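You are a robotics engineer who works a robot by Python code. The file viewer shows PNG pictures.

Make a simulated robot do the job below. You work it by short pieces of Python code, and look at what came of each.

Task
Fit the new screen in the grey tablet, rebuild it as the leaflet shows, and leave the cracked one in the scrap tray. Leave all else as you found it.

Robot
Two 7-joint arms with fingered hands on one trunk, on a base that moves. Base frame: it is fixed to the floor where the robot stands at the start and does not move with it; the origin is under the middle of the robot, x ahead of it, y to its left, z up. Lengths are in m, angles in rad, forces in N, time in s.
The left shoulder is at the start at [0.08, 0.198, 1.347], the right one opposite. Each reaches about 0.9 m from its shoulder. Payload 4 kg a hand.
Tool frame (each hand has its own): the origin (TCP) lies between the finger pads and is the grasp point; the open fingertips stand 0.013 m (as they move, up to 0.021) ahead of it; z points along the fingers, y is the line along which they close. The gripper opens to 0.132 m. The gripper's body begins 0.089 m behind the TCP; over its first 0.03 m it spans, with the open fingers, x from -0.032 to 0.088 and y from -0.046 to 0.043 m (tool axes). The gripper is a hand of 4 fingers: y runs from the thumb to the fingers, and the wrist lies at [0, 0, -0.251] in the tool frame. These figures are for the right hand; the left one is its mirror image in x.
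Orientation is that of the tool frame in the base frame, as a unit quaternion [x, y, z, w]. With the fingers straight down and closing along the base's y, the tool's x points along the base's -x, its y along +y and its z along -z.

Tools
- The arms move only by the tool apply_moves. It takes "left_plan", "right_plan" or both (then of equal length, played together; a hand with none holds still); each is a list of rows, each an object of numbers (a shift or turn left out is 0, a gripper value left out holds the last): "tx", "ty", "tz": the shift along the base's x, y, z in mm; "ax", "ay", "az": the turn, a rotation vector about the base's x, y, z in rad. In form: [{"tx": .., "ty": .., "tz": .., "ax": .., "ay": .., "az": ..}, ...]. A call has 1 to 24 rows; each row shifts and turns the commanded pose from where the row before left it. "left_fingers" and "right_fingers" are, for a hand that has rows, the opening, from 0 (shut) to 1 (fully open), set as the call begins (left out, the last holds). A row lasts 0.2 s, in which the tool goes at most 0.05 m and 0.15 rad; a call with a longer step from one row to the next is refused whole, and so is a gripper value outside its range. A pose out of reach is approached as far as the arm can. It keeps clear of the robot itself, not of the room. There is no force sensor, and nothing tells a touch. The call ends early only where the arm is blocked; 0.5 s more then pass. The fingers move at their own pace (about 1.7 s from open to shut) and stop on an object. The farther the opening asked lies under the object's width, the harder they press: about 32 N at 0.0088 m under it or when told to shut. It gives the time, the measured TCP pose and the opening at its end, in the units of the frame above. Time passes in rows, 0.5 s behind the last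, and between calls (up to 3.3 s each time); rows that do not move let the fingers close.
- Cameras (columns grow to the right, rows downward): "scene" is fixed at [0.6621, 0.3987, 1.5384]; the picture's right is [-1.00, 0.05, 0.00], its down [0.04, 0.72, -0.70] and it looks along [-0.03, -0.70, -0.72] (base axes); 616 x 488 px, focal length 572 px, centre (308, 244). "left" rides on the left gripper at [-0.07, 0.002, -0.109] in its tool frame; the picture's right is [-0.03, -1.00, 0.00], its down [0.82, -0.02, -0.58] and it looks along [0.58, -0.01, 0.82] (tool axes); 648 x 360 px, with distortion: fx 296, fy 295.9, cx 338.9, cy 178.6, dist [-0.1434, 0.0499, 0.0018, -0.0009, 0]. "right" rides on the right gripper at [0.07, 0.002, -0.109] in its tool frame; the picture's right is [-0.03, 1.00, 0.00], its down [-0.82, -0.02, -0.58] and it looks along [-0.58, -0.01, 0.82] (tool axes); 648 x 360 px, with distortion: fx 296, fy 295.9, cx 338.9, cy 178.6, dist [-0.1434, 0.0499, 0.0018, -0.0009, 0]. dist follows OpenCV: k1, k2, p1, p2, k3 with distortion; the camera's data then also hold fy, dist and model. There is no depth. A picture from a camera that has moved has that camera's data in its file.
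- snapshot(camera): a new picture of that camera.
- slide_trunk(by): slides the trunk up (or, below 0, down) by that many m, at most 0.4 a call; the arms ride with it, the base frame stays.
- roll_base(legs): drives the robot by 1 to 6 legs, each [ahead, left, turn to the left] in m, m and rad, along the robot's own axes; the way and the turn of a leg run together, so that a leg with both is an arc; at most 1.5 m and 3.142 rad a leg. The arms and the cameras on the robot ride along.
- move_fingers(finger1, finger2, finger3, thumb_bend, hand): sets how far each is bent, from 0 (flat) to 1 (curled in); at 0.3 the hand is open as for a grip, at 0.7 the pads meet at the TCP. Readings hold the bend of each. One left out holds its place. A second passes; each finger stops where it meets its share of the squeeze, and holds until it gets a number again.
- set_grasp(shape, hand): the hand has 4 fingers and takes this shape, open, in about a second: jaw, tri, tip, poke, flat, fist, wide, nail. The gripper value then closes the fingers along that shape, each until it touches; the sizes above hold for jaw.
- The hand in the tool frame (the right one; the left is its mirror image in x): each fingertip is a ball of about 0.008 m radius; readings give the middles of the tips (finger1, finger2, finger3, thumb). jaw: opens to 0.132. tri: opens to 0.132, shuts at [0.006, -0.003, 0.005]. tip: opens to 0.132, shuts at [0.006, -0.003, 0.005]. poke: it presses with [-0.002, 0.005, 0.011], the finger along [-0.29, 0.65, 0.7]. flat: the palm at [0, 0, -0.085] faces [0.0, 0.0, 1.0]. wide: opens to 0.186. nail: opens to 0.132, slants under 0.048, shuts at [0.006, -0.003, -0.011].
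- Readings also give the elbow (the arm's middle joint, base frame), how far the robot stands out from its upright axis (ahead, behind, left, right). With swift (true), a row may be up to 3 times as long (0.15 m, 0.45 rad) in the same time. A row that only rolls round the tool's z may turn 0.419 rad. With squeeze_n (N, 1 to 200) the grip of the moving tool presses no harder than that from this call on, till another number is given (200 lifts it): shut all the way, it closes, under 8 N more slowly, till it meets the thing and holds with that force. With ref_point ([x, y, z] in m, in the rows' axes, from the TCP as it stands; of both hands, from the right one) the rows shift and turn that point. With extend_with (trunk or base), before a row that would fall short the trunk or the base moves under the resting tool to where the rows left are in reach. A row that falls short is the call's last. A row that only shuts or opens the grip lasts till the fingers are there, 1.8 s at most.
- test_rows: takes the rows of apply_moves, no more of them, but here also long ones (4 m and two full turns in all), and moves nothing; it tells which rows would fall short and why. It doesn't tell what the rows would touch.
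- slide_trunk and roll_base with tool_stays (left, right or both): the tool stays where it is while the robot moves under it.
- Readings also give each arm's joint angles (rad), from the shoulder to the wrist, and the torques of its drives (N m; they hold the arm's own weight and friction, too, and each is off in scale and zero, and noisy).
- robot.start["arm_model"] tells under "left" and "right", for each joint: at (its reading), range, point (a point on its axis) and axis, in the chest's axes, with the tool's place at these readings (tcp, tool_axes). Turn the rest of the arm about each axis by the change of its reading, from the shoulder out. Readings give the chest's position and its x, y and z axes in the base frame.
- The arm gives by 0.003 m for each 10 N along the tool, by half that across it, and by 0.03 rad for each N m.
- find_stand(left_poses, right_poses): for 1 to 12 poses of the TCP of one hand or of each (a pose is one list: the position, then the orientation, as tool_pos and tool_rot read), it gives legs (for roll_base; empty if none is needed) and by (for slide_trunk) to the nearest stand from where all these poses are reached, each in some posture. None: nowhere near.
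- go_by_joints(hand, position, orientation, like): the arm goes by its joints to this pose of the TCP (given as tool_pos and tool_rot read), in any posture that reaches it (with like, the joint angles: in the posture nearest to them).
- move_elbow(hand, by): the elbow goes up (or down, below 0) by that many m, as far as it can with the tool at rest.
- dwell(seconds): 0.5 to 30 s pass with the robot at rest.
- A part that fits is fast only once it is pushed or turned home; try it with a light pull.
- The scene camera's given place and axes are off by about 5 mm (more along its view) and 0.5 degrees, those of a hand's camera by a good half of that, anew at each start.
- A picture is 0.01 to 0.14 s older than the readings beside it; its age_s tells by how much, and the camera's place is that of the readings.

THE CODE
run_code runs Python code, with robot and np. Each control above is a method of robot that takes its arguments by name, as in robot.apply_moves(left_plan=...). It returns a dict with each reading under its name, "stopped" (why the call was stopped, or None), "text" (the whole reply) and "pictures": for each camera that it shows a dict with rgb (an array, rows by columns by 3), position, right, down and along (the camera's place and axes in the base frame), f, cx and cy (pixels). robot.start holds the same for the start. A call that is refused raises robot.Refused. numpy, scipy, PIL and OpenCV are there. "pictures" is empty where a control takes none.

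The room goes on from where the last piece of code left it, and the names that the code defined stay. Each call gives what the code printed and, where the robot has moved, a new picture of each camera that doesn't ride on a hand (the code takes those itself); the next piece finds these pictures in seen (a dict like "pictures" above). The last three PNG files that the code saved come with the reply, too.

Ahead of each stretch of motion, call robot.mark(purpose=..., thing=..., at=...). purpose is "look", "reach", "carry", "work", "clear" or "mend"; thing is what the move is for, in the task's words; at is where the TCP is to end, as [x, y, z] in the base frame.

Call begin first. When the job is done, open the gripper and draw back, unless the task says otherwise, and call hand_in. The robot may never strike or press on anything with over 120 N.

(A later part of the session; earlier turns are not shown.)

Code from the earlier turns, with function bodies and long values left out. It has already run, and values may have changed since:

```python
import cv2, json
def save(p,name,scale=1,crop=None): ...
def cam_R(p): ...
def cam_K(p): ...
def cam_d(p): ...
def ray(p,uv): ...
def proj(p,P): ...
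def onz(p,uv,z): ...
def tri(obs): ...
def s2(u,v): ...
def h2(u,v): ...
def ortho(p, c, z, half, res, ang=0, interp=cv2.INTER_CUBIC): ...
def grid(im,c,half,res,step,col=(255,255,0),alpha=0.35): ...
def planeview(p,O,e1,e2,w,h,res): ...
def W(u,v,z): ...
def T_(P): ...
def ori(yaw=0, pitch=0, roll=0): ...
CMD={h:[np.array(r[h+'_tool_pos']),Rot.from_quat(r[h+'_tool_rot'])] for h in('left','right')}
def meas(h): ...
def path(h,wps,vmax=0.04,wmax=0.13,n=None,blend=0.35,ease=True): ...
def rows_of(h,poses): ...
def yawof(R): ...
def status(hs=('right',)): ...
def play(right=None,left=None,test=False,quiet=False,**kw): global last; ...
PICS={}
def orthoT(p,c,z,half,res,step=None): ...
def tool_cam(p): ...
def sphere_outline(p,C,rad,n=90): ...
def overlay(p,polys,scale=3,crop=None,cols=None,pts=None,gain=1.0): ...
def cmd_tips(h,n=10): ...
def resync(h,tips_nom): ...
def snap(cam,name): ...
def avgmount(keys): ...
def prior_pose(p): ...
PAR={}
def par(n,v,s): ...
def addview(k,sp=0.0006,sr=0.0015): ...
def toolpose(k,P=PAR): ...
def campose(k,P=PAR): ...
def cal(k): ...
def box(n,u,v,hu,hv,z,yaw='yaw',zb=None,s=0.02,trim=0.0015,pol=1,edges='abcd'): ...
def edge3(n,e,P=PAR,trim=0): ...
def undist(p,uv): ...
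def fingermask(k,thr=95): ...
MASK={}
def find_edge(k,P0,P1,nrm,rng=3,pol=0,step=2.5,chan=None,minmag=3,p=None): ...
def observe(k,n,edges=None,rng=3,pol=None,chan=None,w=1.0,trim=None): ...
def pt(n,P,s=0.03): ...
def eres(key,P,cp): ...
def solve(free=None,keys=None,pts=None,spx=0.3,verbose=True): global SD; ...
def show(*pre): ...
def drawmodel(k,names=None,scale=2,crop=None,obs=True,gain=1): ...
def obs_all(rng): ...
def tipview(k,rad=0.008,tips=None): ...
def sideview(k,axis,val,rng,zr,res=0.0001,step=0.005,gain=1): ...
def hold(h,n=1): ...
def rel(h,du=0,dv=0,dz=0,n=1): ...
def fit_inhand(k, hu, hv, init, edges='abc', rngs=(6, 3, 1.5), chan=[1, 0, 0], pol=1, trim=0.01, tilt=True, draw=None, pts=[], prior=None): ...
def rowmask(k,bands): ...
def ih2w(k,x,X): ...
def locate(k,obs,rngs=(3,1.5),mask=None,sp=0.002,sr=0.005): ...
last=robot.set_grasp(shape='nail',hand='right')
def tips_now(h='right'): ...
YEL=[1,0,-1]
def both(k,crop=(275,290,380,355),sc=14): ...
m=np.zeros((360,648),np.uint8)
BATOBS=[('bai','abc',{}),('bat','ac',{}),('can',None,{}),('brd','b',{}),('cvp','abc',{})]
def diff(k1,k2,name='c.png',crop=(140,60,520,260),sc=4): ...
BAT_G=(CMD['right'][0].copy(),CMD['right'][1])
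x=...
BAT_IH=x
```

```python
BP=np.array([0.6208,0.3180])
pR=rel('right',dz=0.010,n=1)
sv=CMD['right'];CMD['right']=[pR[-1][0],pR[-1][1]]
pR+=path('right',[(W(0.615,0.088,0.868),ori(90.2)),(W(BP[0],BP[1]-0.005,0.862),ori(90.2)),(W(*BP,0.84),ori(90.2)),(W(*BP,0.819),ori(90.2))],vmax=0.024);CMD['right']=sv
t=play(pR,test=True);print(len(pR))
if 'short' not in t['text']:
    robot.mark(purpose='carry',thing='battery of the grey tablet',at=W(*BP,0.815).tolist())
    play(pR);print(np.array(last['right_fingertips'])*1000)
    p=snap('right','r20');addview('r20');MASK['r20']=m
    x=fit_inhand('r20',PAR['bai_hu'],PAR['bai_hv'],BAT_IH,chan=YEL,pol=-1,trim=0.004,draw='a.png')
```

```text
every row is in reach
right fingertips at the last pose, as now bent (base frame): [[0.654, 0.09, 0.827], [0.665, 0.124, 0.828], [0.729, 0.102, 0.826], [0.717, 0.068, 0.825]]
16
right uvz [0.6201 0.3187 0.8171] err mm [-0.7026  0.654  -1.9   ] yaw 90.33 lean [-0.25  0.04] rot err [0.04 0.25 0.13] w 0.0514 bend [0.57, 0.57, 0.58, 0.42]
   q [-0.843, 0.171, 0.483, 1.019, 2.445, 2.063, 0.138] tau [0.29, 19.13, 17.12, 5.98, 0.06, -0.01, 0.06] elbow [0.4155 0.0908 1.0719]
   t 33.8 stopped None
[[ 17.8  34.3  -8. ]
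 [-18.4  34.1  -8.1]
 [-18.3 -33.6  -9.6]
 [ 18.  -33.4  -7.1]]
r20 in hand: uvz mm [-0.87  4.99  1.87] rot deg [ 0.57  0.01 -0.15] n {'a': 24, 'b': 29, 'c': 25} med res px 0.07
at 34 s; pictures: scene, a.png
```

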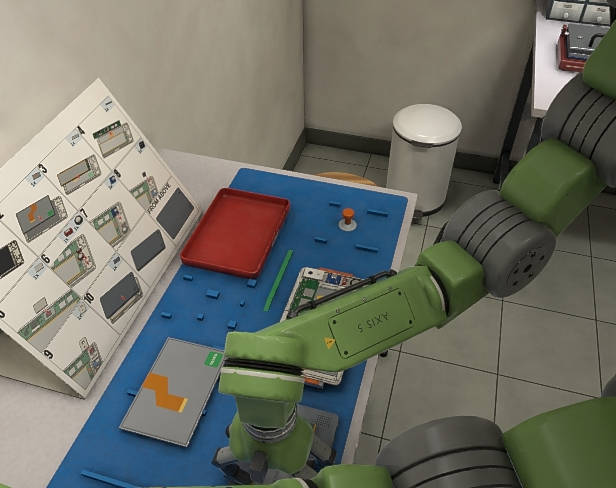

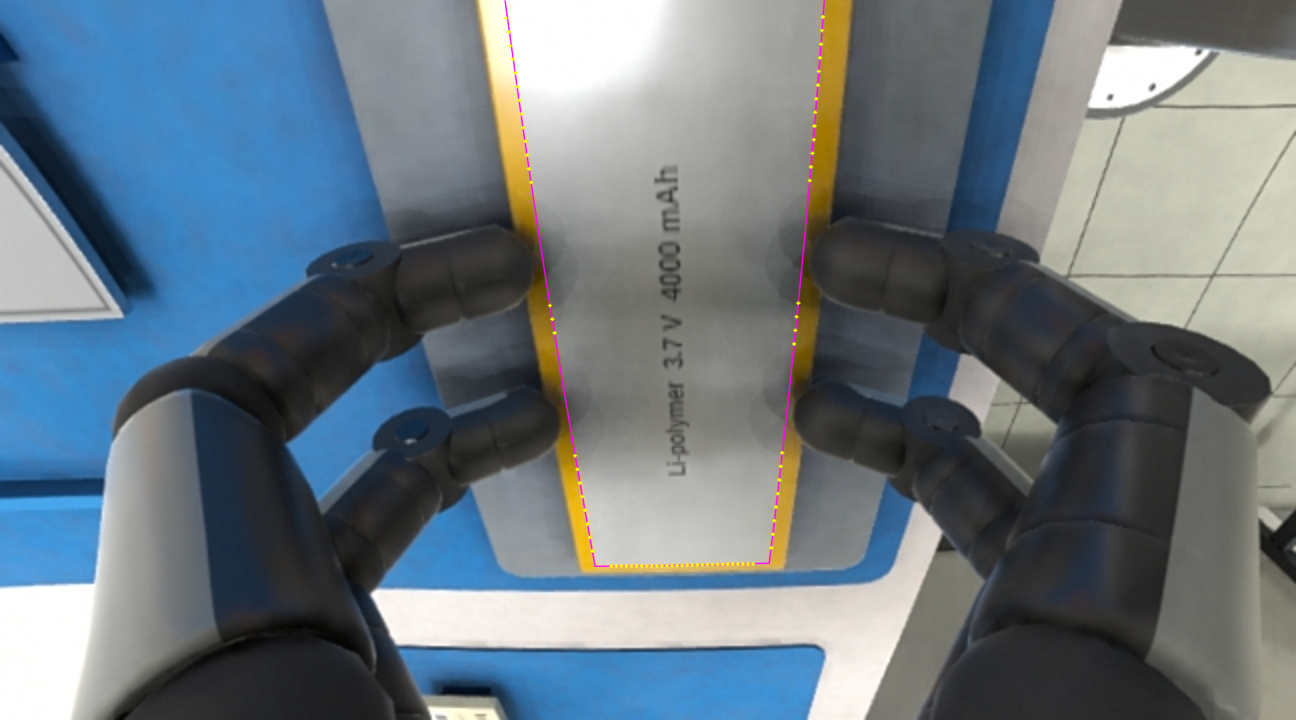

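```python
BAT_IH=x
m2=np.zeros((360,648),np.uint8);m2[108:245]=1;m2[245:,:190]=1;m2[245:,465:]=1;m2[270:292,283:400]=1
MASK['r20']=m2;tp,_=locate('r20',[('cvp','abc',{}),('mat','bc',{}),('new','bc',{})])
dz=(PAR['cvp_z']+0.0046)-(tp[2]+x[2]);print(dz)
assert -0.007<dz<0
play(rel('right',dz=dz,n=2));print(np.array(last['right_fingertips'])*1000)
BAT_PARK=(CMD['right'][0].copy(),CMD['right'][1])
p=snap('right','r21');addview('r21');MASK['r21']=m
x=fit_inhand('r21',PAR['bai_hu'],PAR['bai_hv'],BAT_IH,chan=YEL,pol=-1,trim=0.004)
MASK['r21']=m2;tp,_=locate('r21',[('cvp','abc',{}),('mat','bc',{}),('new','bc',{})])
```

```text
r20 located uvz [0.6213 0.3197 0.817 ] vs cmd mm [ 0.54  1.71 -2.04] yaw 90.23 lean [-0.28 -0.15] sd [np.float64(0.14), np.float64(0.4), np.float64(0.09), np.float64(1.67), np.float64(1.09), np.float64(1.04)]
-0.002909371956512863
right uvz [0.6194 0.3181 0.8154] err mm [-1.3595  0.1076 -0.6906] yaw 90.33 lean [-0.25  0.04] rot err [0.04 0.25 0.13] w 0.0514 bend [0.57, 0.57, 0.58, 0.42]
   q [-0.841, 0.171, 0.478, 1.019, 2.452, 2.054, 0.141] tau [0.44, 19.96, 16.32, 5.49, 0.07, -0.03, 0.0] elbow [0.4155 0.0908 1.0719]
   t 34.5 stopped None
[[ 17.8  34.3  -8. ]
 [-18.4  34.1  -8.1]
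 [-18.3 -33.6  -9.6]
 [ 18.  -33.4  -7.1]]
r21 in hand: uvz mm [-0.87  5.05  1.86] rot deg [ 0.55 -0.   -0.15] n {'a': 22, 'b': 29, 'c': 24} med res px 0.06
r21 located uvz [0.6216 0.319  0.8147] vs cmd mm [ 0.8   0.98 -1.43] yaw 90.24 lean [-0.23 -0.08] sd [np.float64(0.14), np.float64(0.38), np.float64(0.08), np.float64(1.58), np.float64(1.08), np.float64(1.01)]
at 34 s; pictures: scene
```

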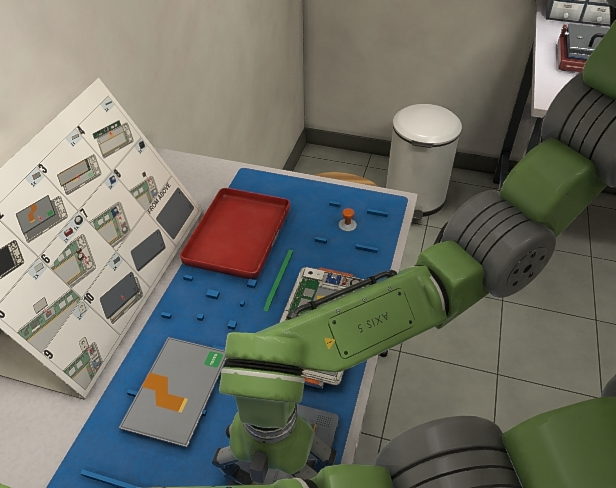

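```python
robot.mark(purpose='clear',thing='battery of the grey tablet',at=(CMD['right'][0]+[0,0,0.025]).tolist())
p0,R0=CMD['right']
play([(p0+[0,0,z],R0) for z in(0.002,0.006,0.014,0.026)],right_fingers=0.50)
p=snap('right','r22');addview('r22');save(p,'c.png',1.5)
robot.mark(purpose='reach',thing='main board of the grey tablet',at=W(0.6664,0.088,0.85).tolist())
play(path('right',[(W(0.630,0.27,0.868),ori(90.2)),(W(0.666,0.10,0.868),ori(90.2)),(W(0.666,0.088,0.850),ori(90.2))],vmax=0.035),right_fingers=0.28)
print(np.array(last['right_fingertips'])*1000);print(tips_now()*1000)
both('23',crop=(250,280,355,345))
```

```text
right uvz [0.6204 0.3174 0.8398] err mm [-0.3695 -0.6065 -2.2906] yaw 90.33 lean [-0.09  0.07] rot err [0.07 0.09 0.13] w 0.0638 bend [0.51, 0.51, 0.51, 0.43]
   q [-0.84, 0.143, 0.546, 1.047, 2.391, 2.157, 0.082] tau [0.04, 19.11, 16.19, 4.83, -0.03, 0.08, -0.02] elbow [0.4138 0.0909 1.0754]
   t 35.7 stopped None
right uvz [0.6663 0.088  0.8483] err mm [ 0.3144  0.0248 -1.7   ] yaw 90.40 lean [-0.25  0.04] rot err [0.04 0.25 0.2 ] w 0.0362 bend [0.63, 0.63, 0.63, 0.48]
   q [-0.318, -0.264, 0.791, 1.286, 2.313, 2.285, -0.52] tau [0.05, 11.73, 15.66, 5.17, -0.09, 0.01, 0.04] elbow [ 0.3756 -0.0053  1.0616]
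   t 38.0 stopped None
[[ 17.8  25.2 -11.1]
 [-18.2  28.  -12.1]
 [-18.2 -26.  -10.8]
 [ 18.6 -25.2 -11.5]]
[[ 18.422   26.2262 -10.1   ]
 [-17.62    27.2141 -10.1   ]
 [-17.5409 -25.6942 -10.1   ]
 [ 19.459  -25.7428 -10.1   ]]
at 38 s; pictures: scene, c.png, a.png, b.png
```

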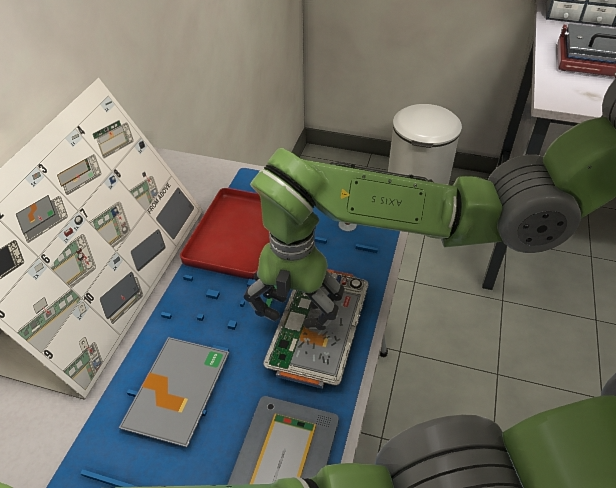

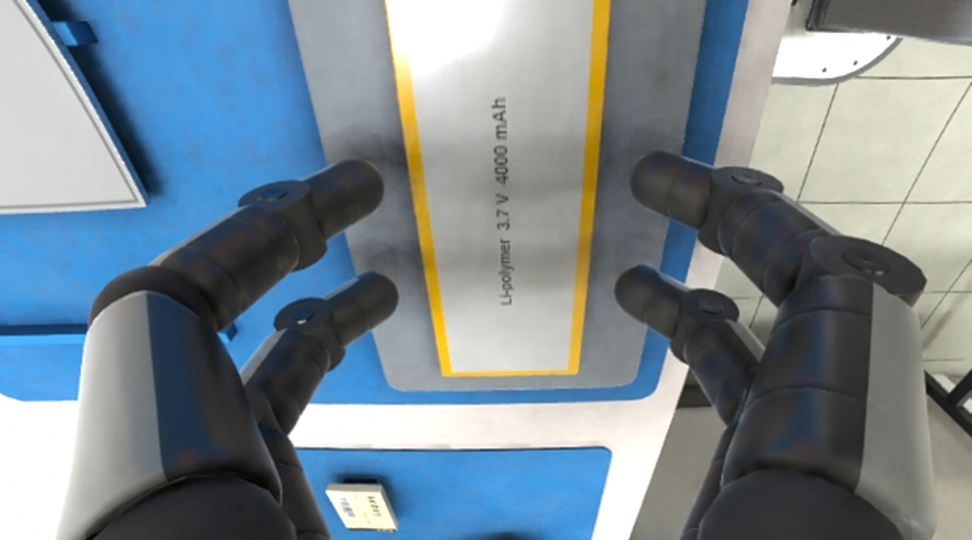

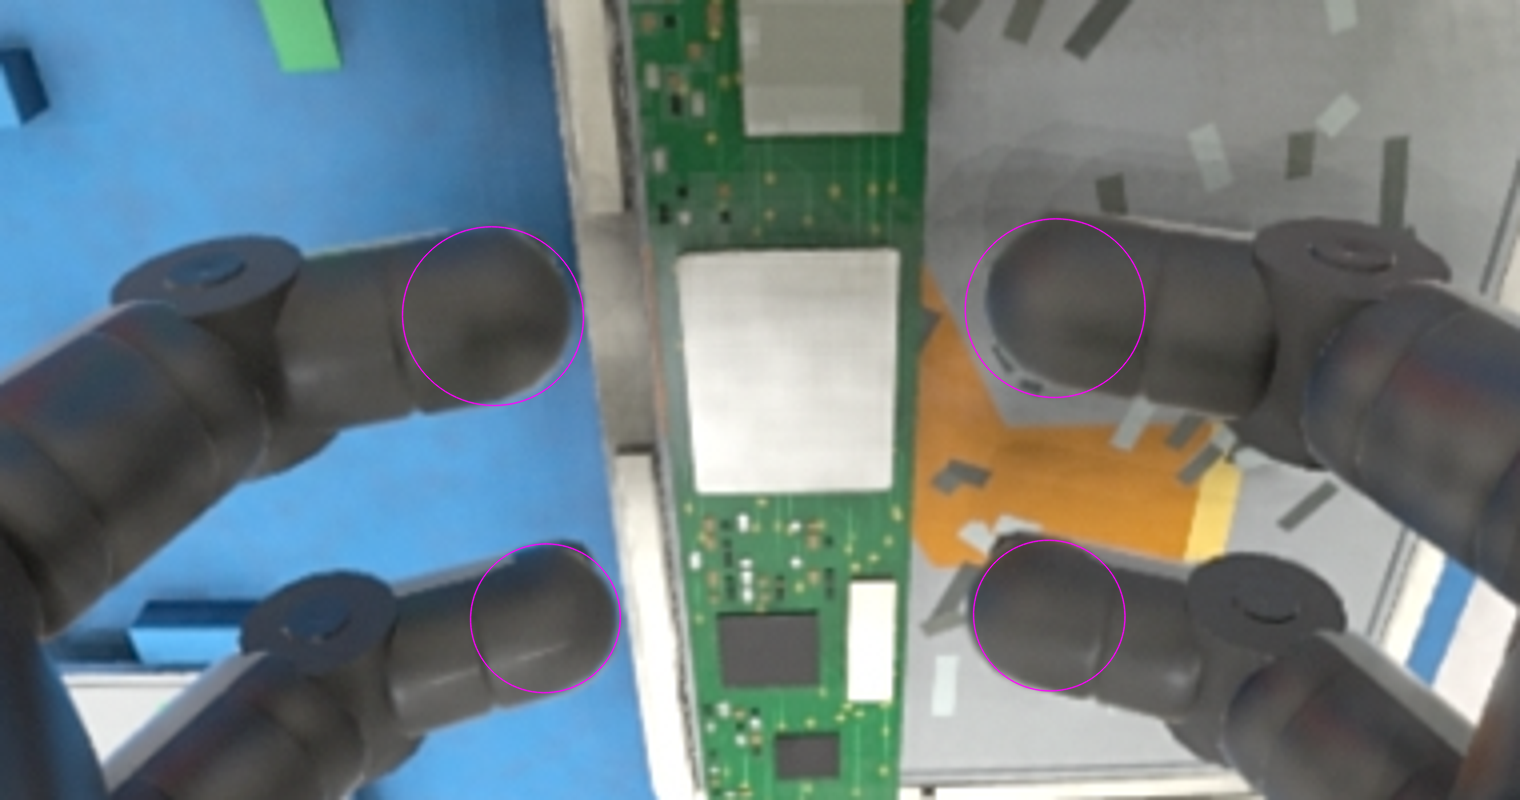

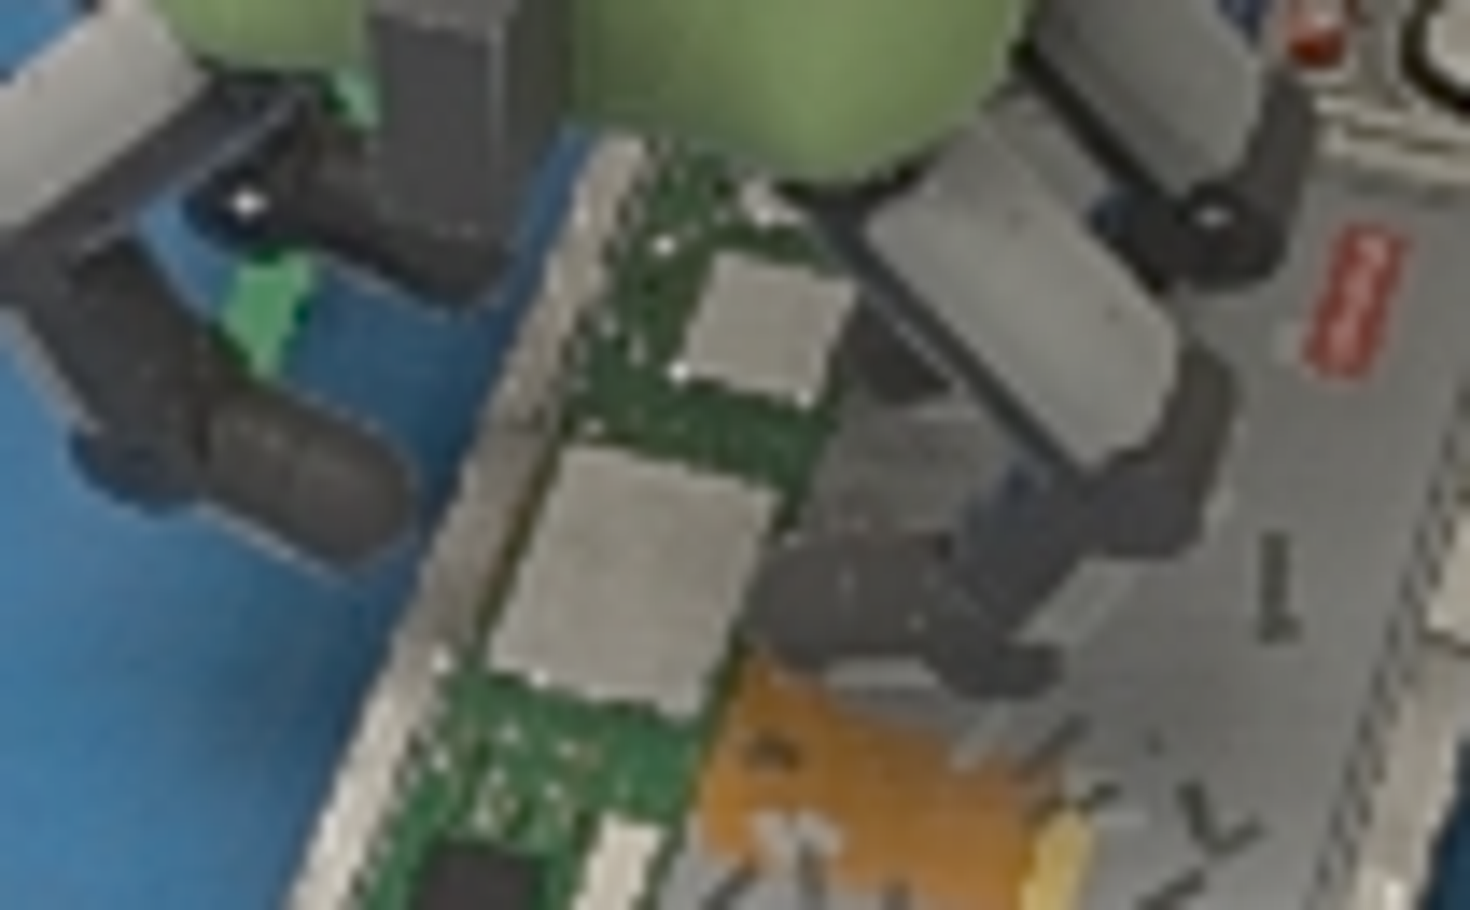

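```python
def fmask(k,grow=3):
    # finger mask for the nail shape, from the tips' readings
    p=cal(k);tp,tR=toolpose(k);mk=np.zeros((360,648),np.uint8)
    for t in PICS[k]['tips']:
        s=np.sign(t[1]);J=[t,t+[0,s*0.024,-0.006],np.array([t[0],s*0.078,-0.05]),np.array([t[0],s*0.04,-0.09])]
        for a,b,rad in zip(J[:-1],J[1:],(0.0095,0.013,0.014)):
            pts_=np.vstack([sphere_outline(p,tp+tR@c,rad,24) for c in(a,b)]);pts_=pts_[pts_[:,0]>-1e3]
            if len(pts_)>2: cv2.fillConvexPoly(mk,cv2.convexHull(pts_.astype(np.int32)),1)
    mk[200:,40:200]=1;mk[170:,470:640]=1
    MASK[k]=cv2.dilate(mk,np.ones((2*grow+1,)*2,np.uint8));return MASK[k]
fmask('r23')
BRDOBS=[('brd','abc',{}),('shd',None,{}),('can',None,{}),('con',None,{}),('cvp','ac',{}),('k4',None,{})]
tp,_=locate('r23',BRDOBS,rngs=(4,2,1.5))
off=tp-CMD['right'][0]
play(path('right',[(W(0.6664,0.088,0.8300)-off,ori(90.0))],vmax=0.01),right_fingers=0.225)
print(np.array(last['right_fingertips'])*1000);print(tips_now()*1000)
both('24',crop=(250,285,355,350));fmask('r24');_=locate('r24',BRDOBS,rngs=(5,2,1.5))
save(drawmodel('r24',['brd','shd','can','con','cvp'],2),'c.png')
```

```text
r23 located uvz [0.6674 0.0891 0.847 ] vs cmd mm [ 1.35  1.06 -3.02] yaw 90.28 lean [-0.06  0.13] sd [np.float64(0.04), np.float64(0.05), np.float64(0.12), np.float64(1.12), np.float64(1.49), np.float64(0.44)]
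right uvz [0.665  0.0876 0.8326] err mm [-0.0552  0.6278 -0.4172] yaw 90.33 lean [-0.25  0.04] rot err [0.04 0.25 0.33] w 0.0278 bend [0.68, 0.67, 0.68, 0.5]
   q [-0.318, -0.255, 0.745, 1.286, 2.349, 2.224, -0.482] tau [-0.14, 12.3, 15.19, 5.62, 0.11, -0.04, 0.1] elbow [ 0.3723 -0.0058  1.0593]
   t 38.8 stopped None
[[ 17.2  21.7 -11.7]
 [-18.4  20.2 -12.5]
 [-18.2 -19.8 -10.3]
 [ 17.8 -21.6 -11. ]]
[[ 18.2822  21.2132 -10.8828]
 [-17.6743  21.3455 -10.8828]
 [-17.6364 -20.8119  -9.8828]
 [ 18.3404 -21.7984  -9.8828]]
r24 located uvz [0.6655 0.0882 0.8317] vs cmd mm [ 0.44  1.31 -1.35] yaw 90.28 lean [-0.02  0.02] sd [np.float64(0.03), np.float64(0.05), np.float64(0.1), np.float64(0.98), np.float64(1.29), np.float64(0.42)]
at 39 s; pictures: scene, a.png, b.png, c.png
```

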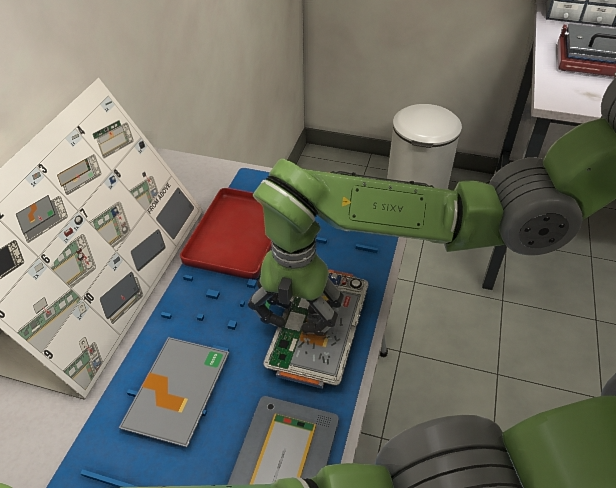

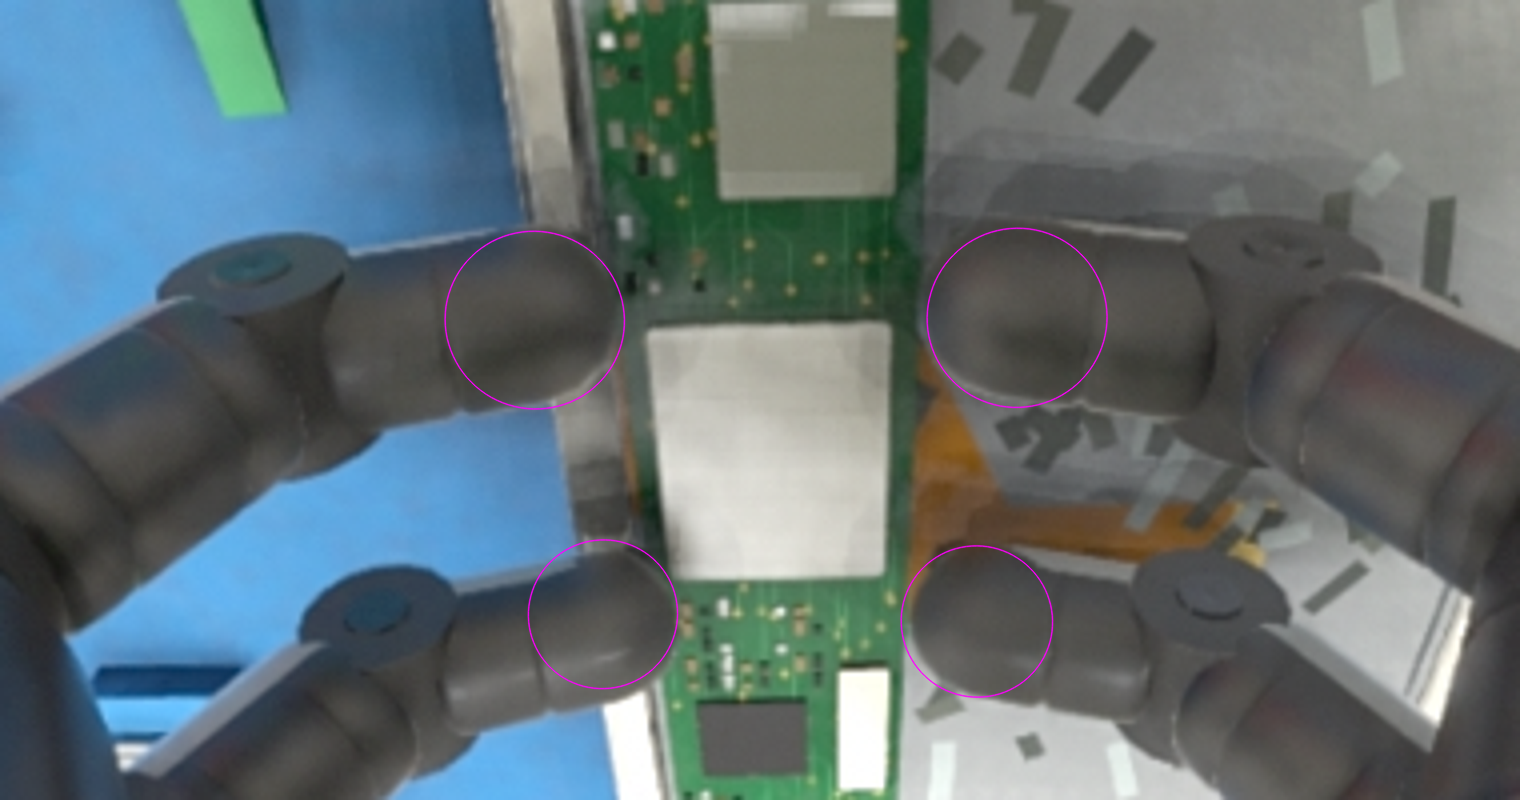

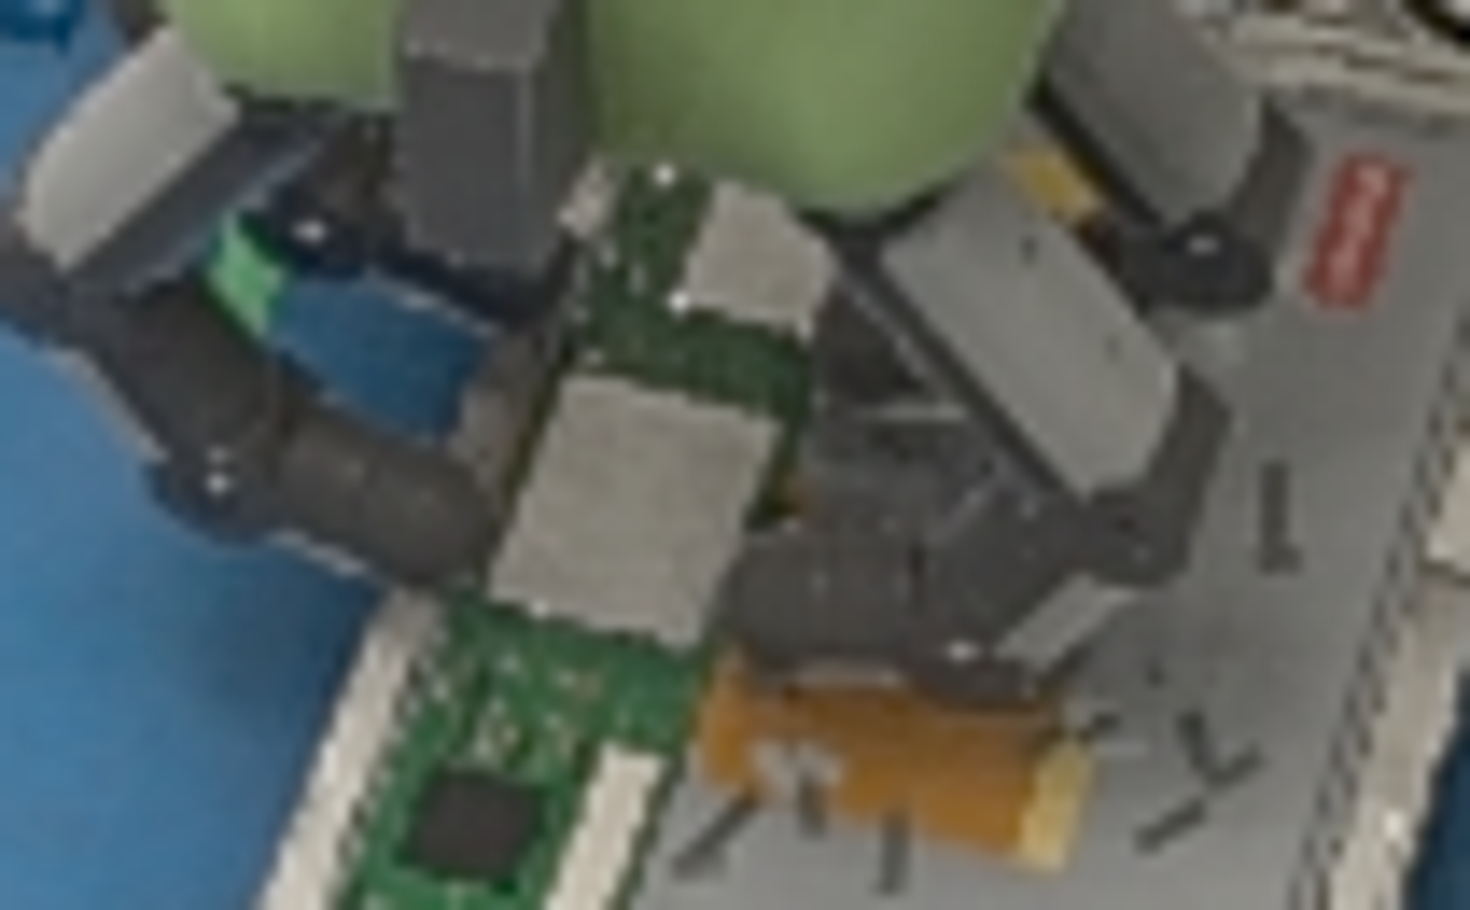

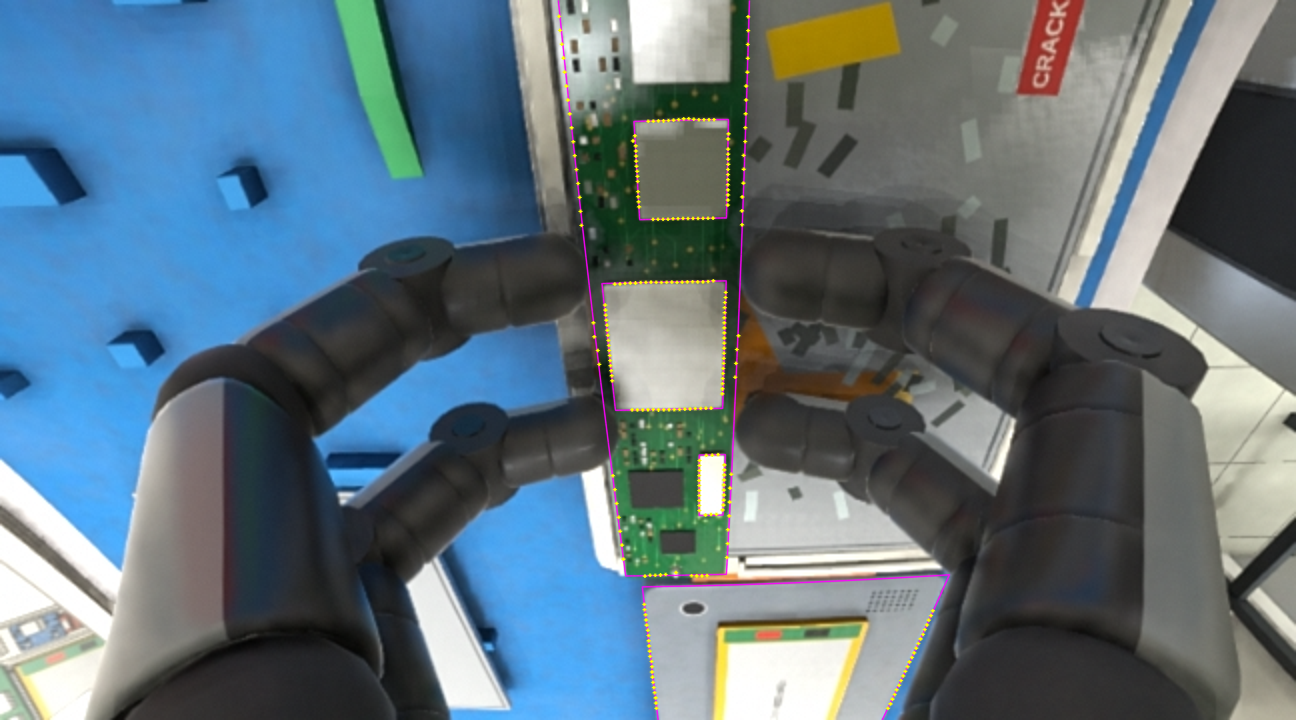

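```python
play(rel('right',du=0.0007,dz=-0.0042,n=2))
print(np.array(last['right_fingertips'])*1000);print(tips_now()*1000)
both('25',crop=(250,285,355,350));fmask('r25');_=locate('r25',BRDOBS,rngs=(5,2,1.5));diff('r24','r25')
```

```text
right uvz [0.6663 0.0865 0.8292] err mm [ 0.5551 -0.3984  0.3828] yaw 90.24 lean [-0.25  0.04] rot err [0.04 0.25 0.24] w 0.0288 bend [0.66, 0.66, 0.66, 0.5]
   q [-0.316, -0.246, 0.731, 1.281, 2.361, 2.206, -0.471] tau [-0.1, 11.0, 14.57, 5.09, 0.26, 0.1, 0.02] elbow [ 0.3752 -0.0075  1.0558]
   t 39.5 stopped None
[[ 18.5  22.9 -11.4]
 [-18.2  22.6 -10.8]
 [-18.4 -22.3 -11.5]
 [ 17.8 -23.4 -10.9]]
[[ 18.2705  23.3998  -9.9828]
 [-17.7519  23.3432  -9.9828]
 [-17.7519 -21.6601  -9.9828]
 [ 18.2864 -22.7738  -9.9828]]
r25 located uvz [0.6667 0.088  0.8275] vs cmd mm [ 0.98  1.06 -1.32] yaw 90.20 lean [-0.01  0.05] sd [np.float64(0.03), np.float64(0.05), np.float64(0.09), np.float64(0.91), np.float64(1.22), np.float64(0.42)]
at 39 s; pictures: scene, a.png, b.png, c.png
```

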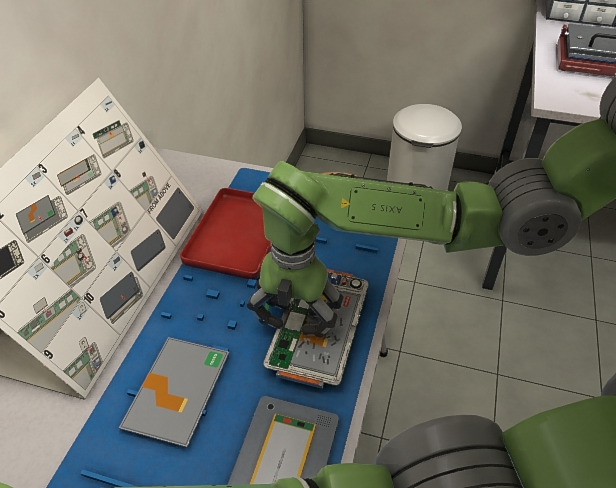

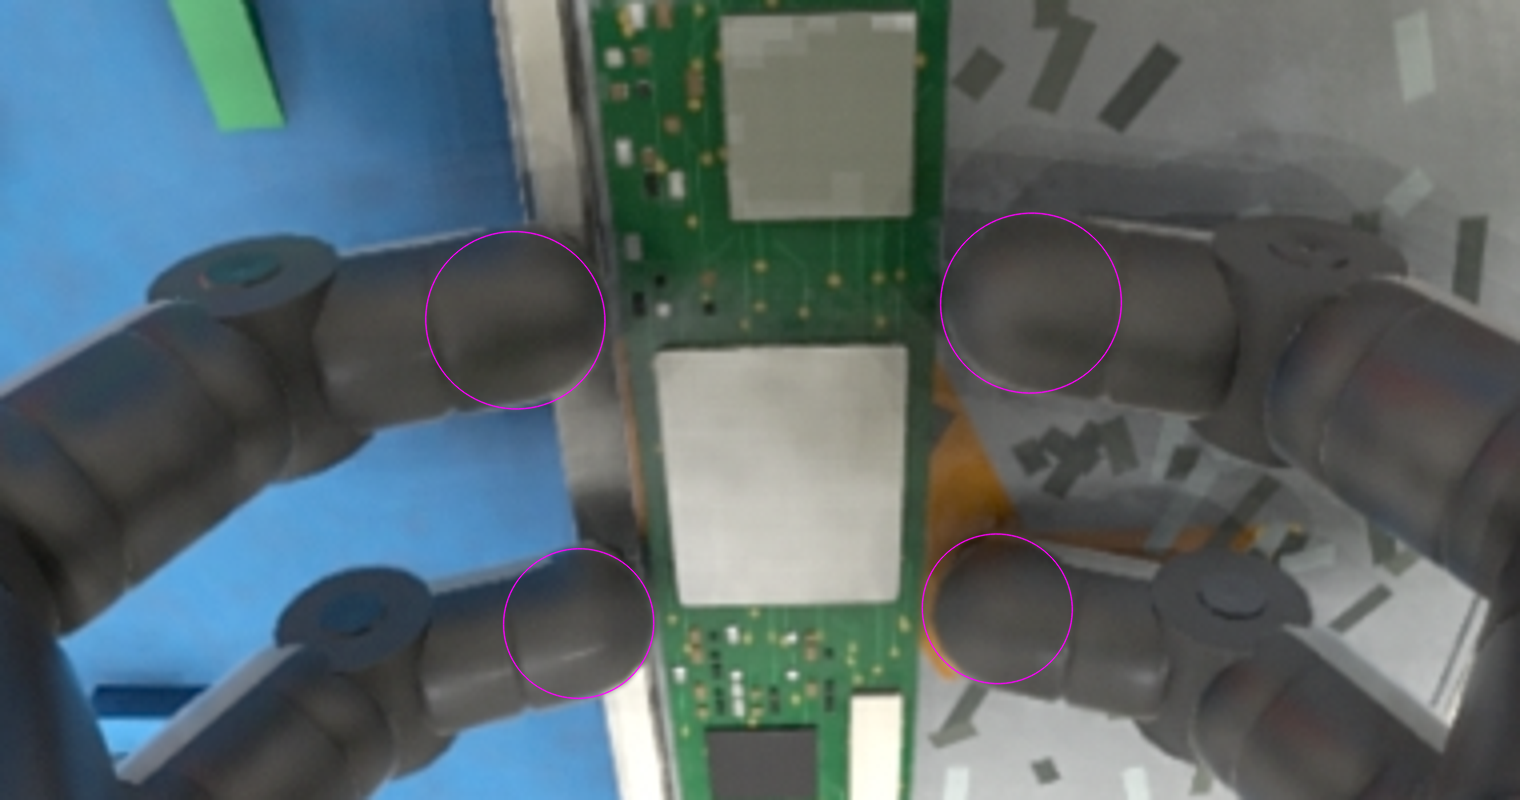

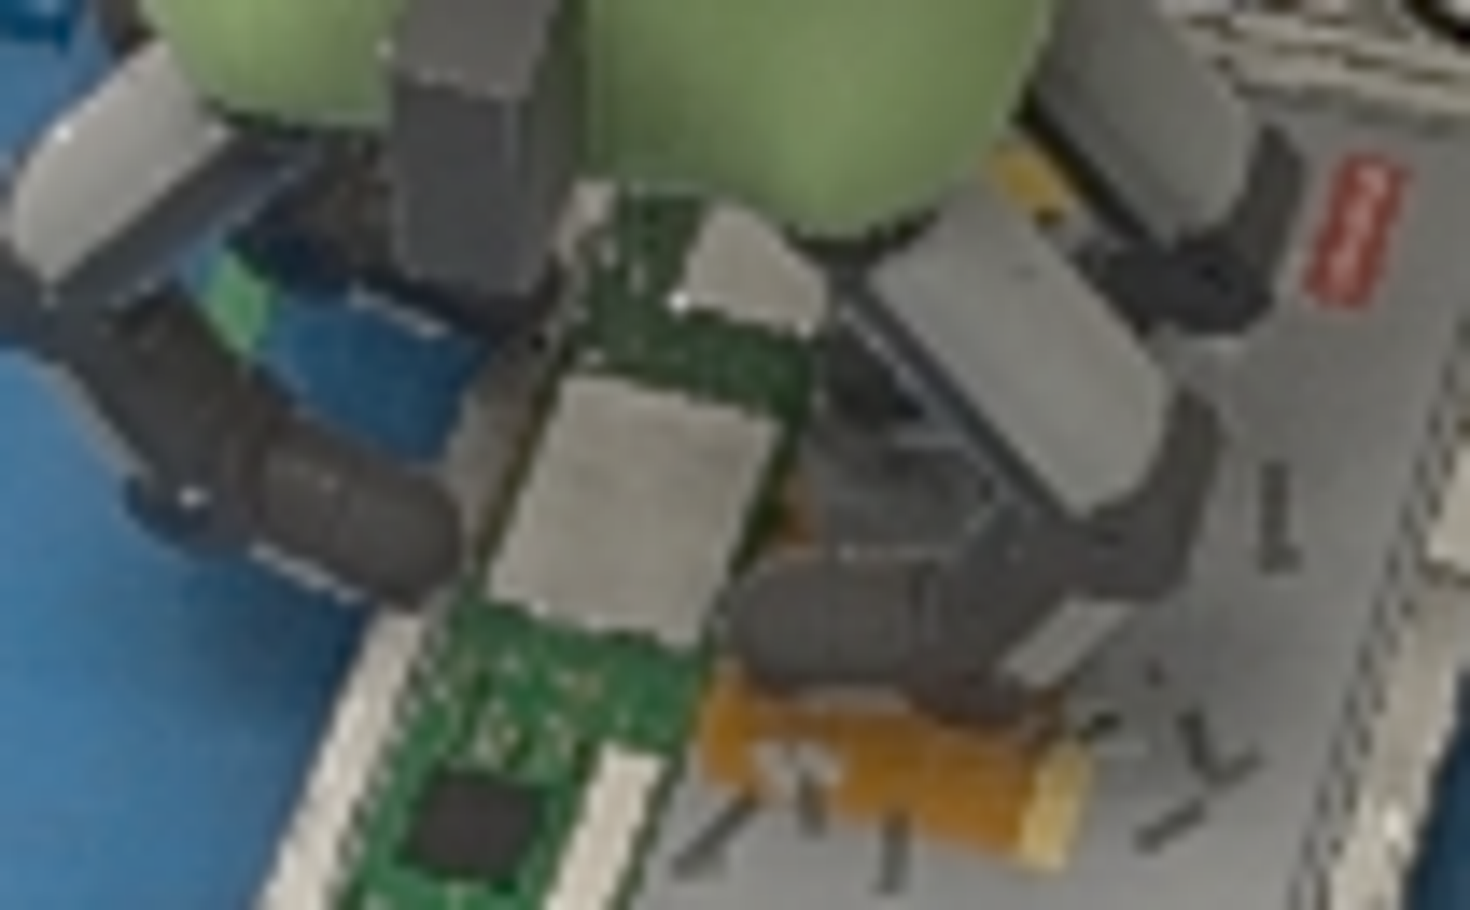

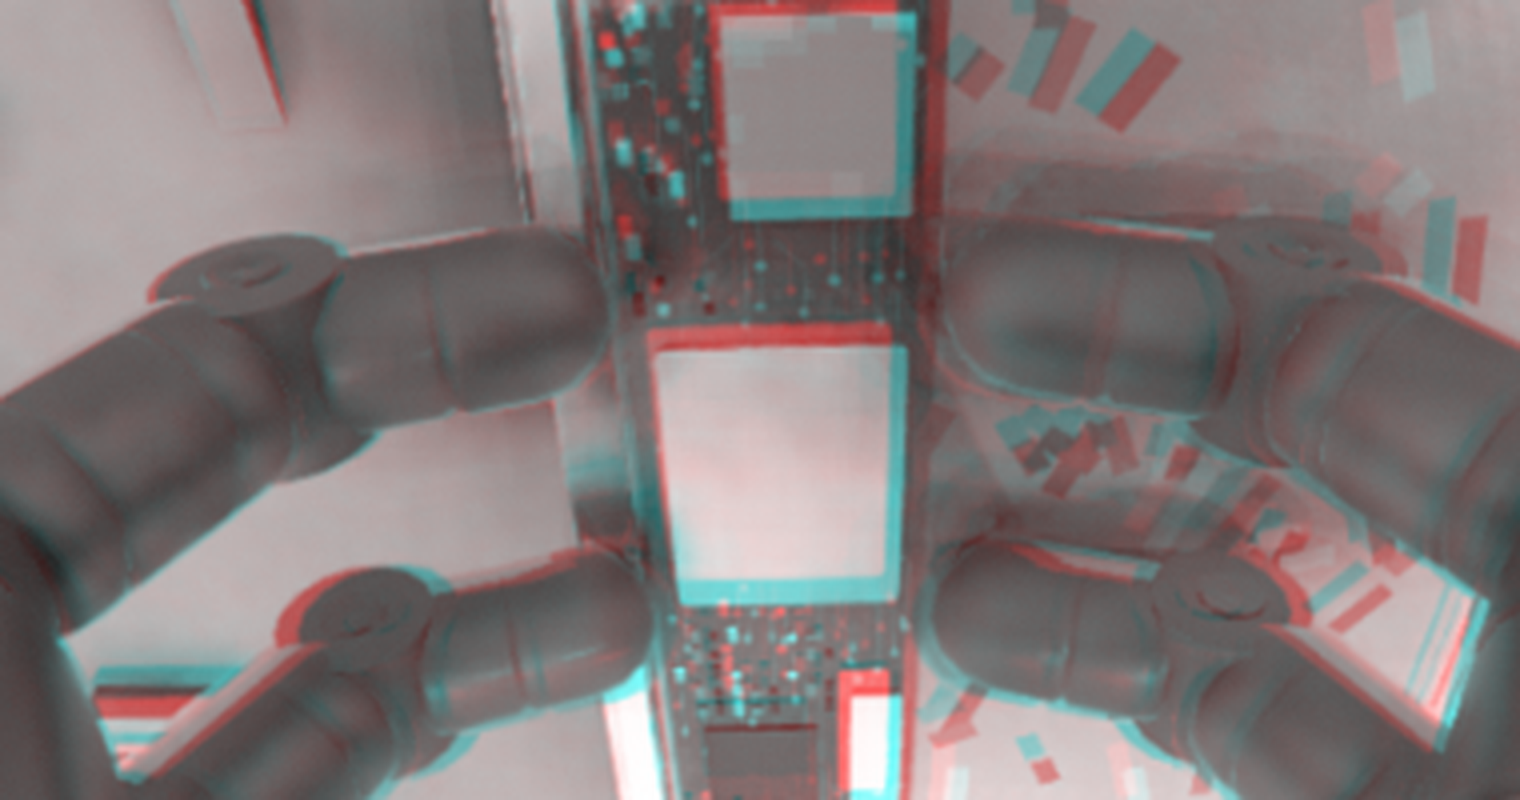

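```python
play(rel('right',dz=-0.001,n=1))
play(hold('right'),right_fingers=0,squeeze_n=12)
print(np.array(last['right_fingertips'])*1000);print(tips_now()*1000)
both('26',crop=(250,285,355,350));fmask('r26');_=locate('r26',BRDOBS,rngs=(3,2,1.5));diff('r25','r26')
BRD_G=(CMD['right'][0].copy(),CMD['right'][1])
```

```text
right uvz [0.6663 0.0865 0.8291] err mm [ 0.5551 -0.3984  1.2828] yaw 90.33 lean [-0.09  0.07] rot err [0.07 0.09 0.33] w 0.0297 bend [0.66, 0.66, 0.66, 0.5]
   q [-0.314, -0.244, 0.73, 1.279, 2.363, 2.204, -0.473] tau [0.87, 11.33, 13.29, 4.14, -0.11, -0.13, -0.03] elbow [ 0.3752 -0.0075  1.0558]
   t 39.9 stopped None
right uvz [0.6667 0.0865 0.8292] err mm [ 0.9987 -0.4557  1.3828] yaw 90.24 lean [-0.09  0.07] rot err [0.07 0.09 0.24] w 0.0243 bend [0.68, 0.69, 0.69, 0.52]
   q [-0.316, -0.244, 0.731, 1.281, 2.363, 2.204, -0.471] tau [0.19, 10.86, 13.17, 4.0, -0.25, -0.01, -0.01] elbow [ 0.3752 -0.0075  1.0558]
   t 41.0 stopped None
[[ 18.1  20.2 -11.3]
 [-17.9  20.6 -10.5]
 [-18.2 -20.1 -11.8]
 [ 18.4 -19.8 -10.9]]
[[ 18.2611  20.3322  -9.9828]
 [-17.7283  20.37    -9.9828]
 [-17.7266 -19.7629  -9.9828]
 [ 19.3388 -19.7518  -9.9828]]
r26 located uvz [0.6668 0.0879 0.8276] vs cmd mm [ 1.08  0.99 -0.24] yaw 90.15 lean [0.24 0.08] sd [np.float64(0.03), np.float64(0.06), np.float64(0.1), np.float64(0.99), np.float64(1.27), np.float64(0.44)]
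at 41 s; pictures: scene, a.png, b.png, c.png
```

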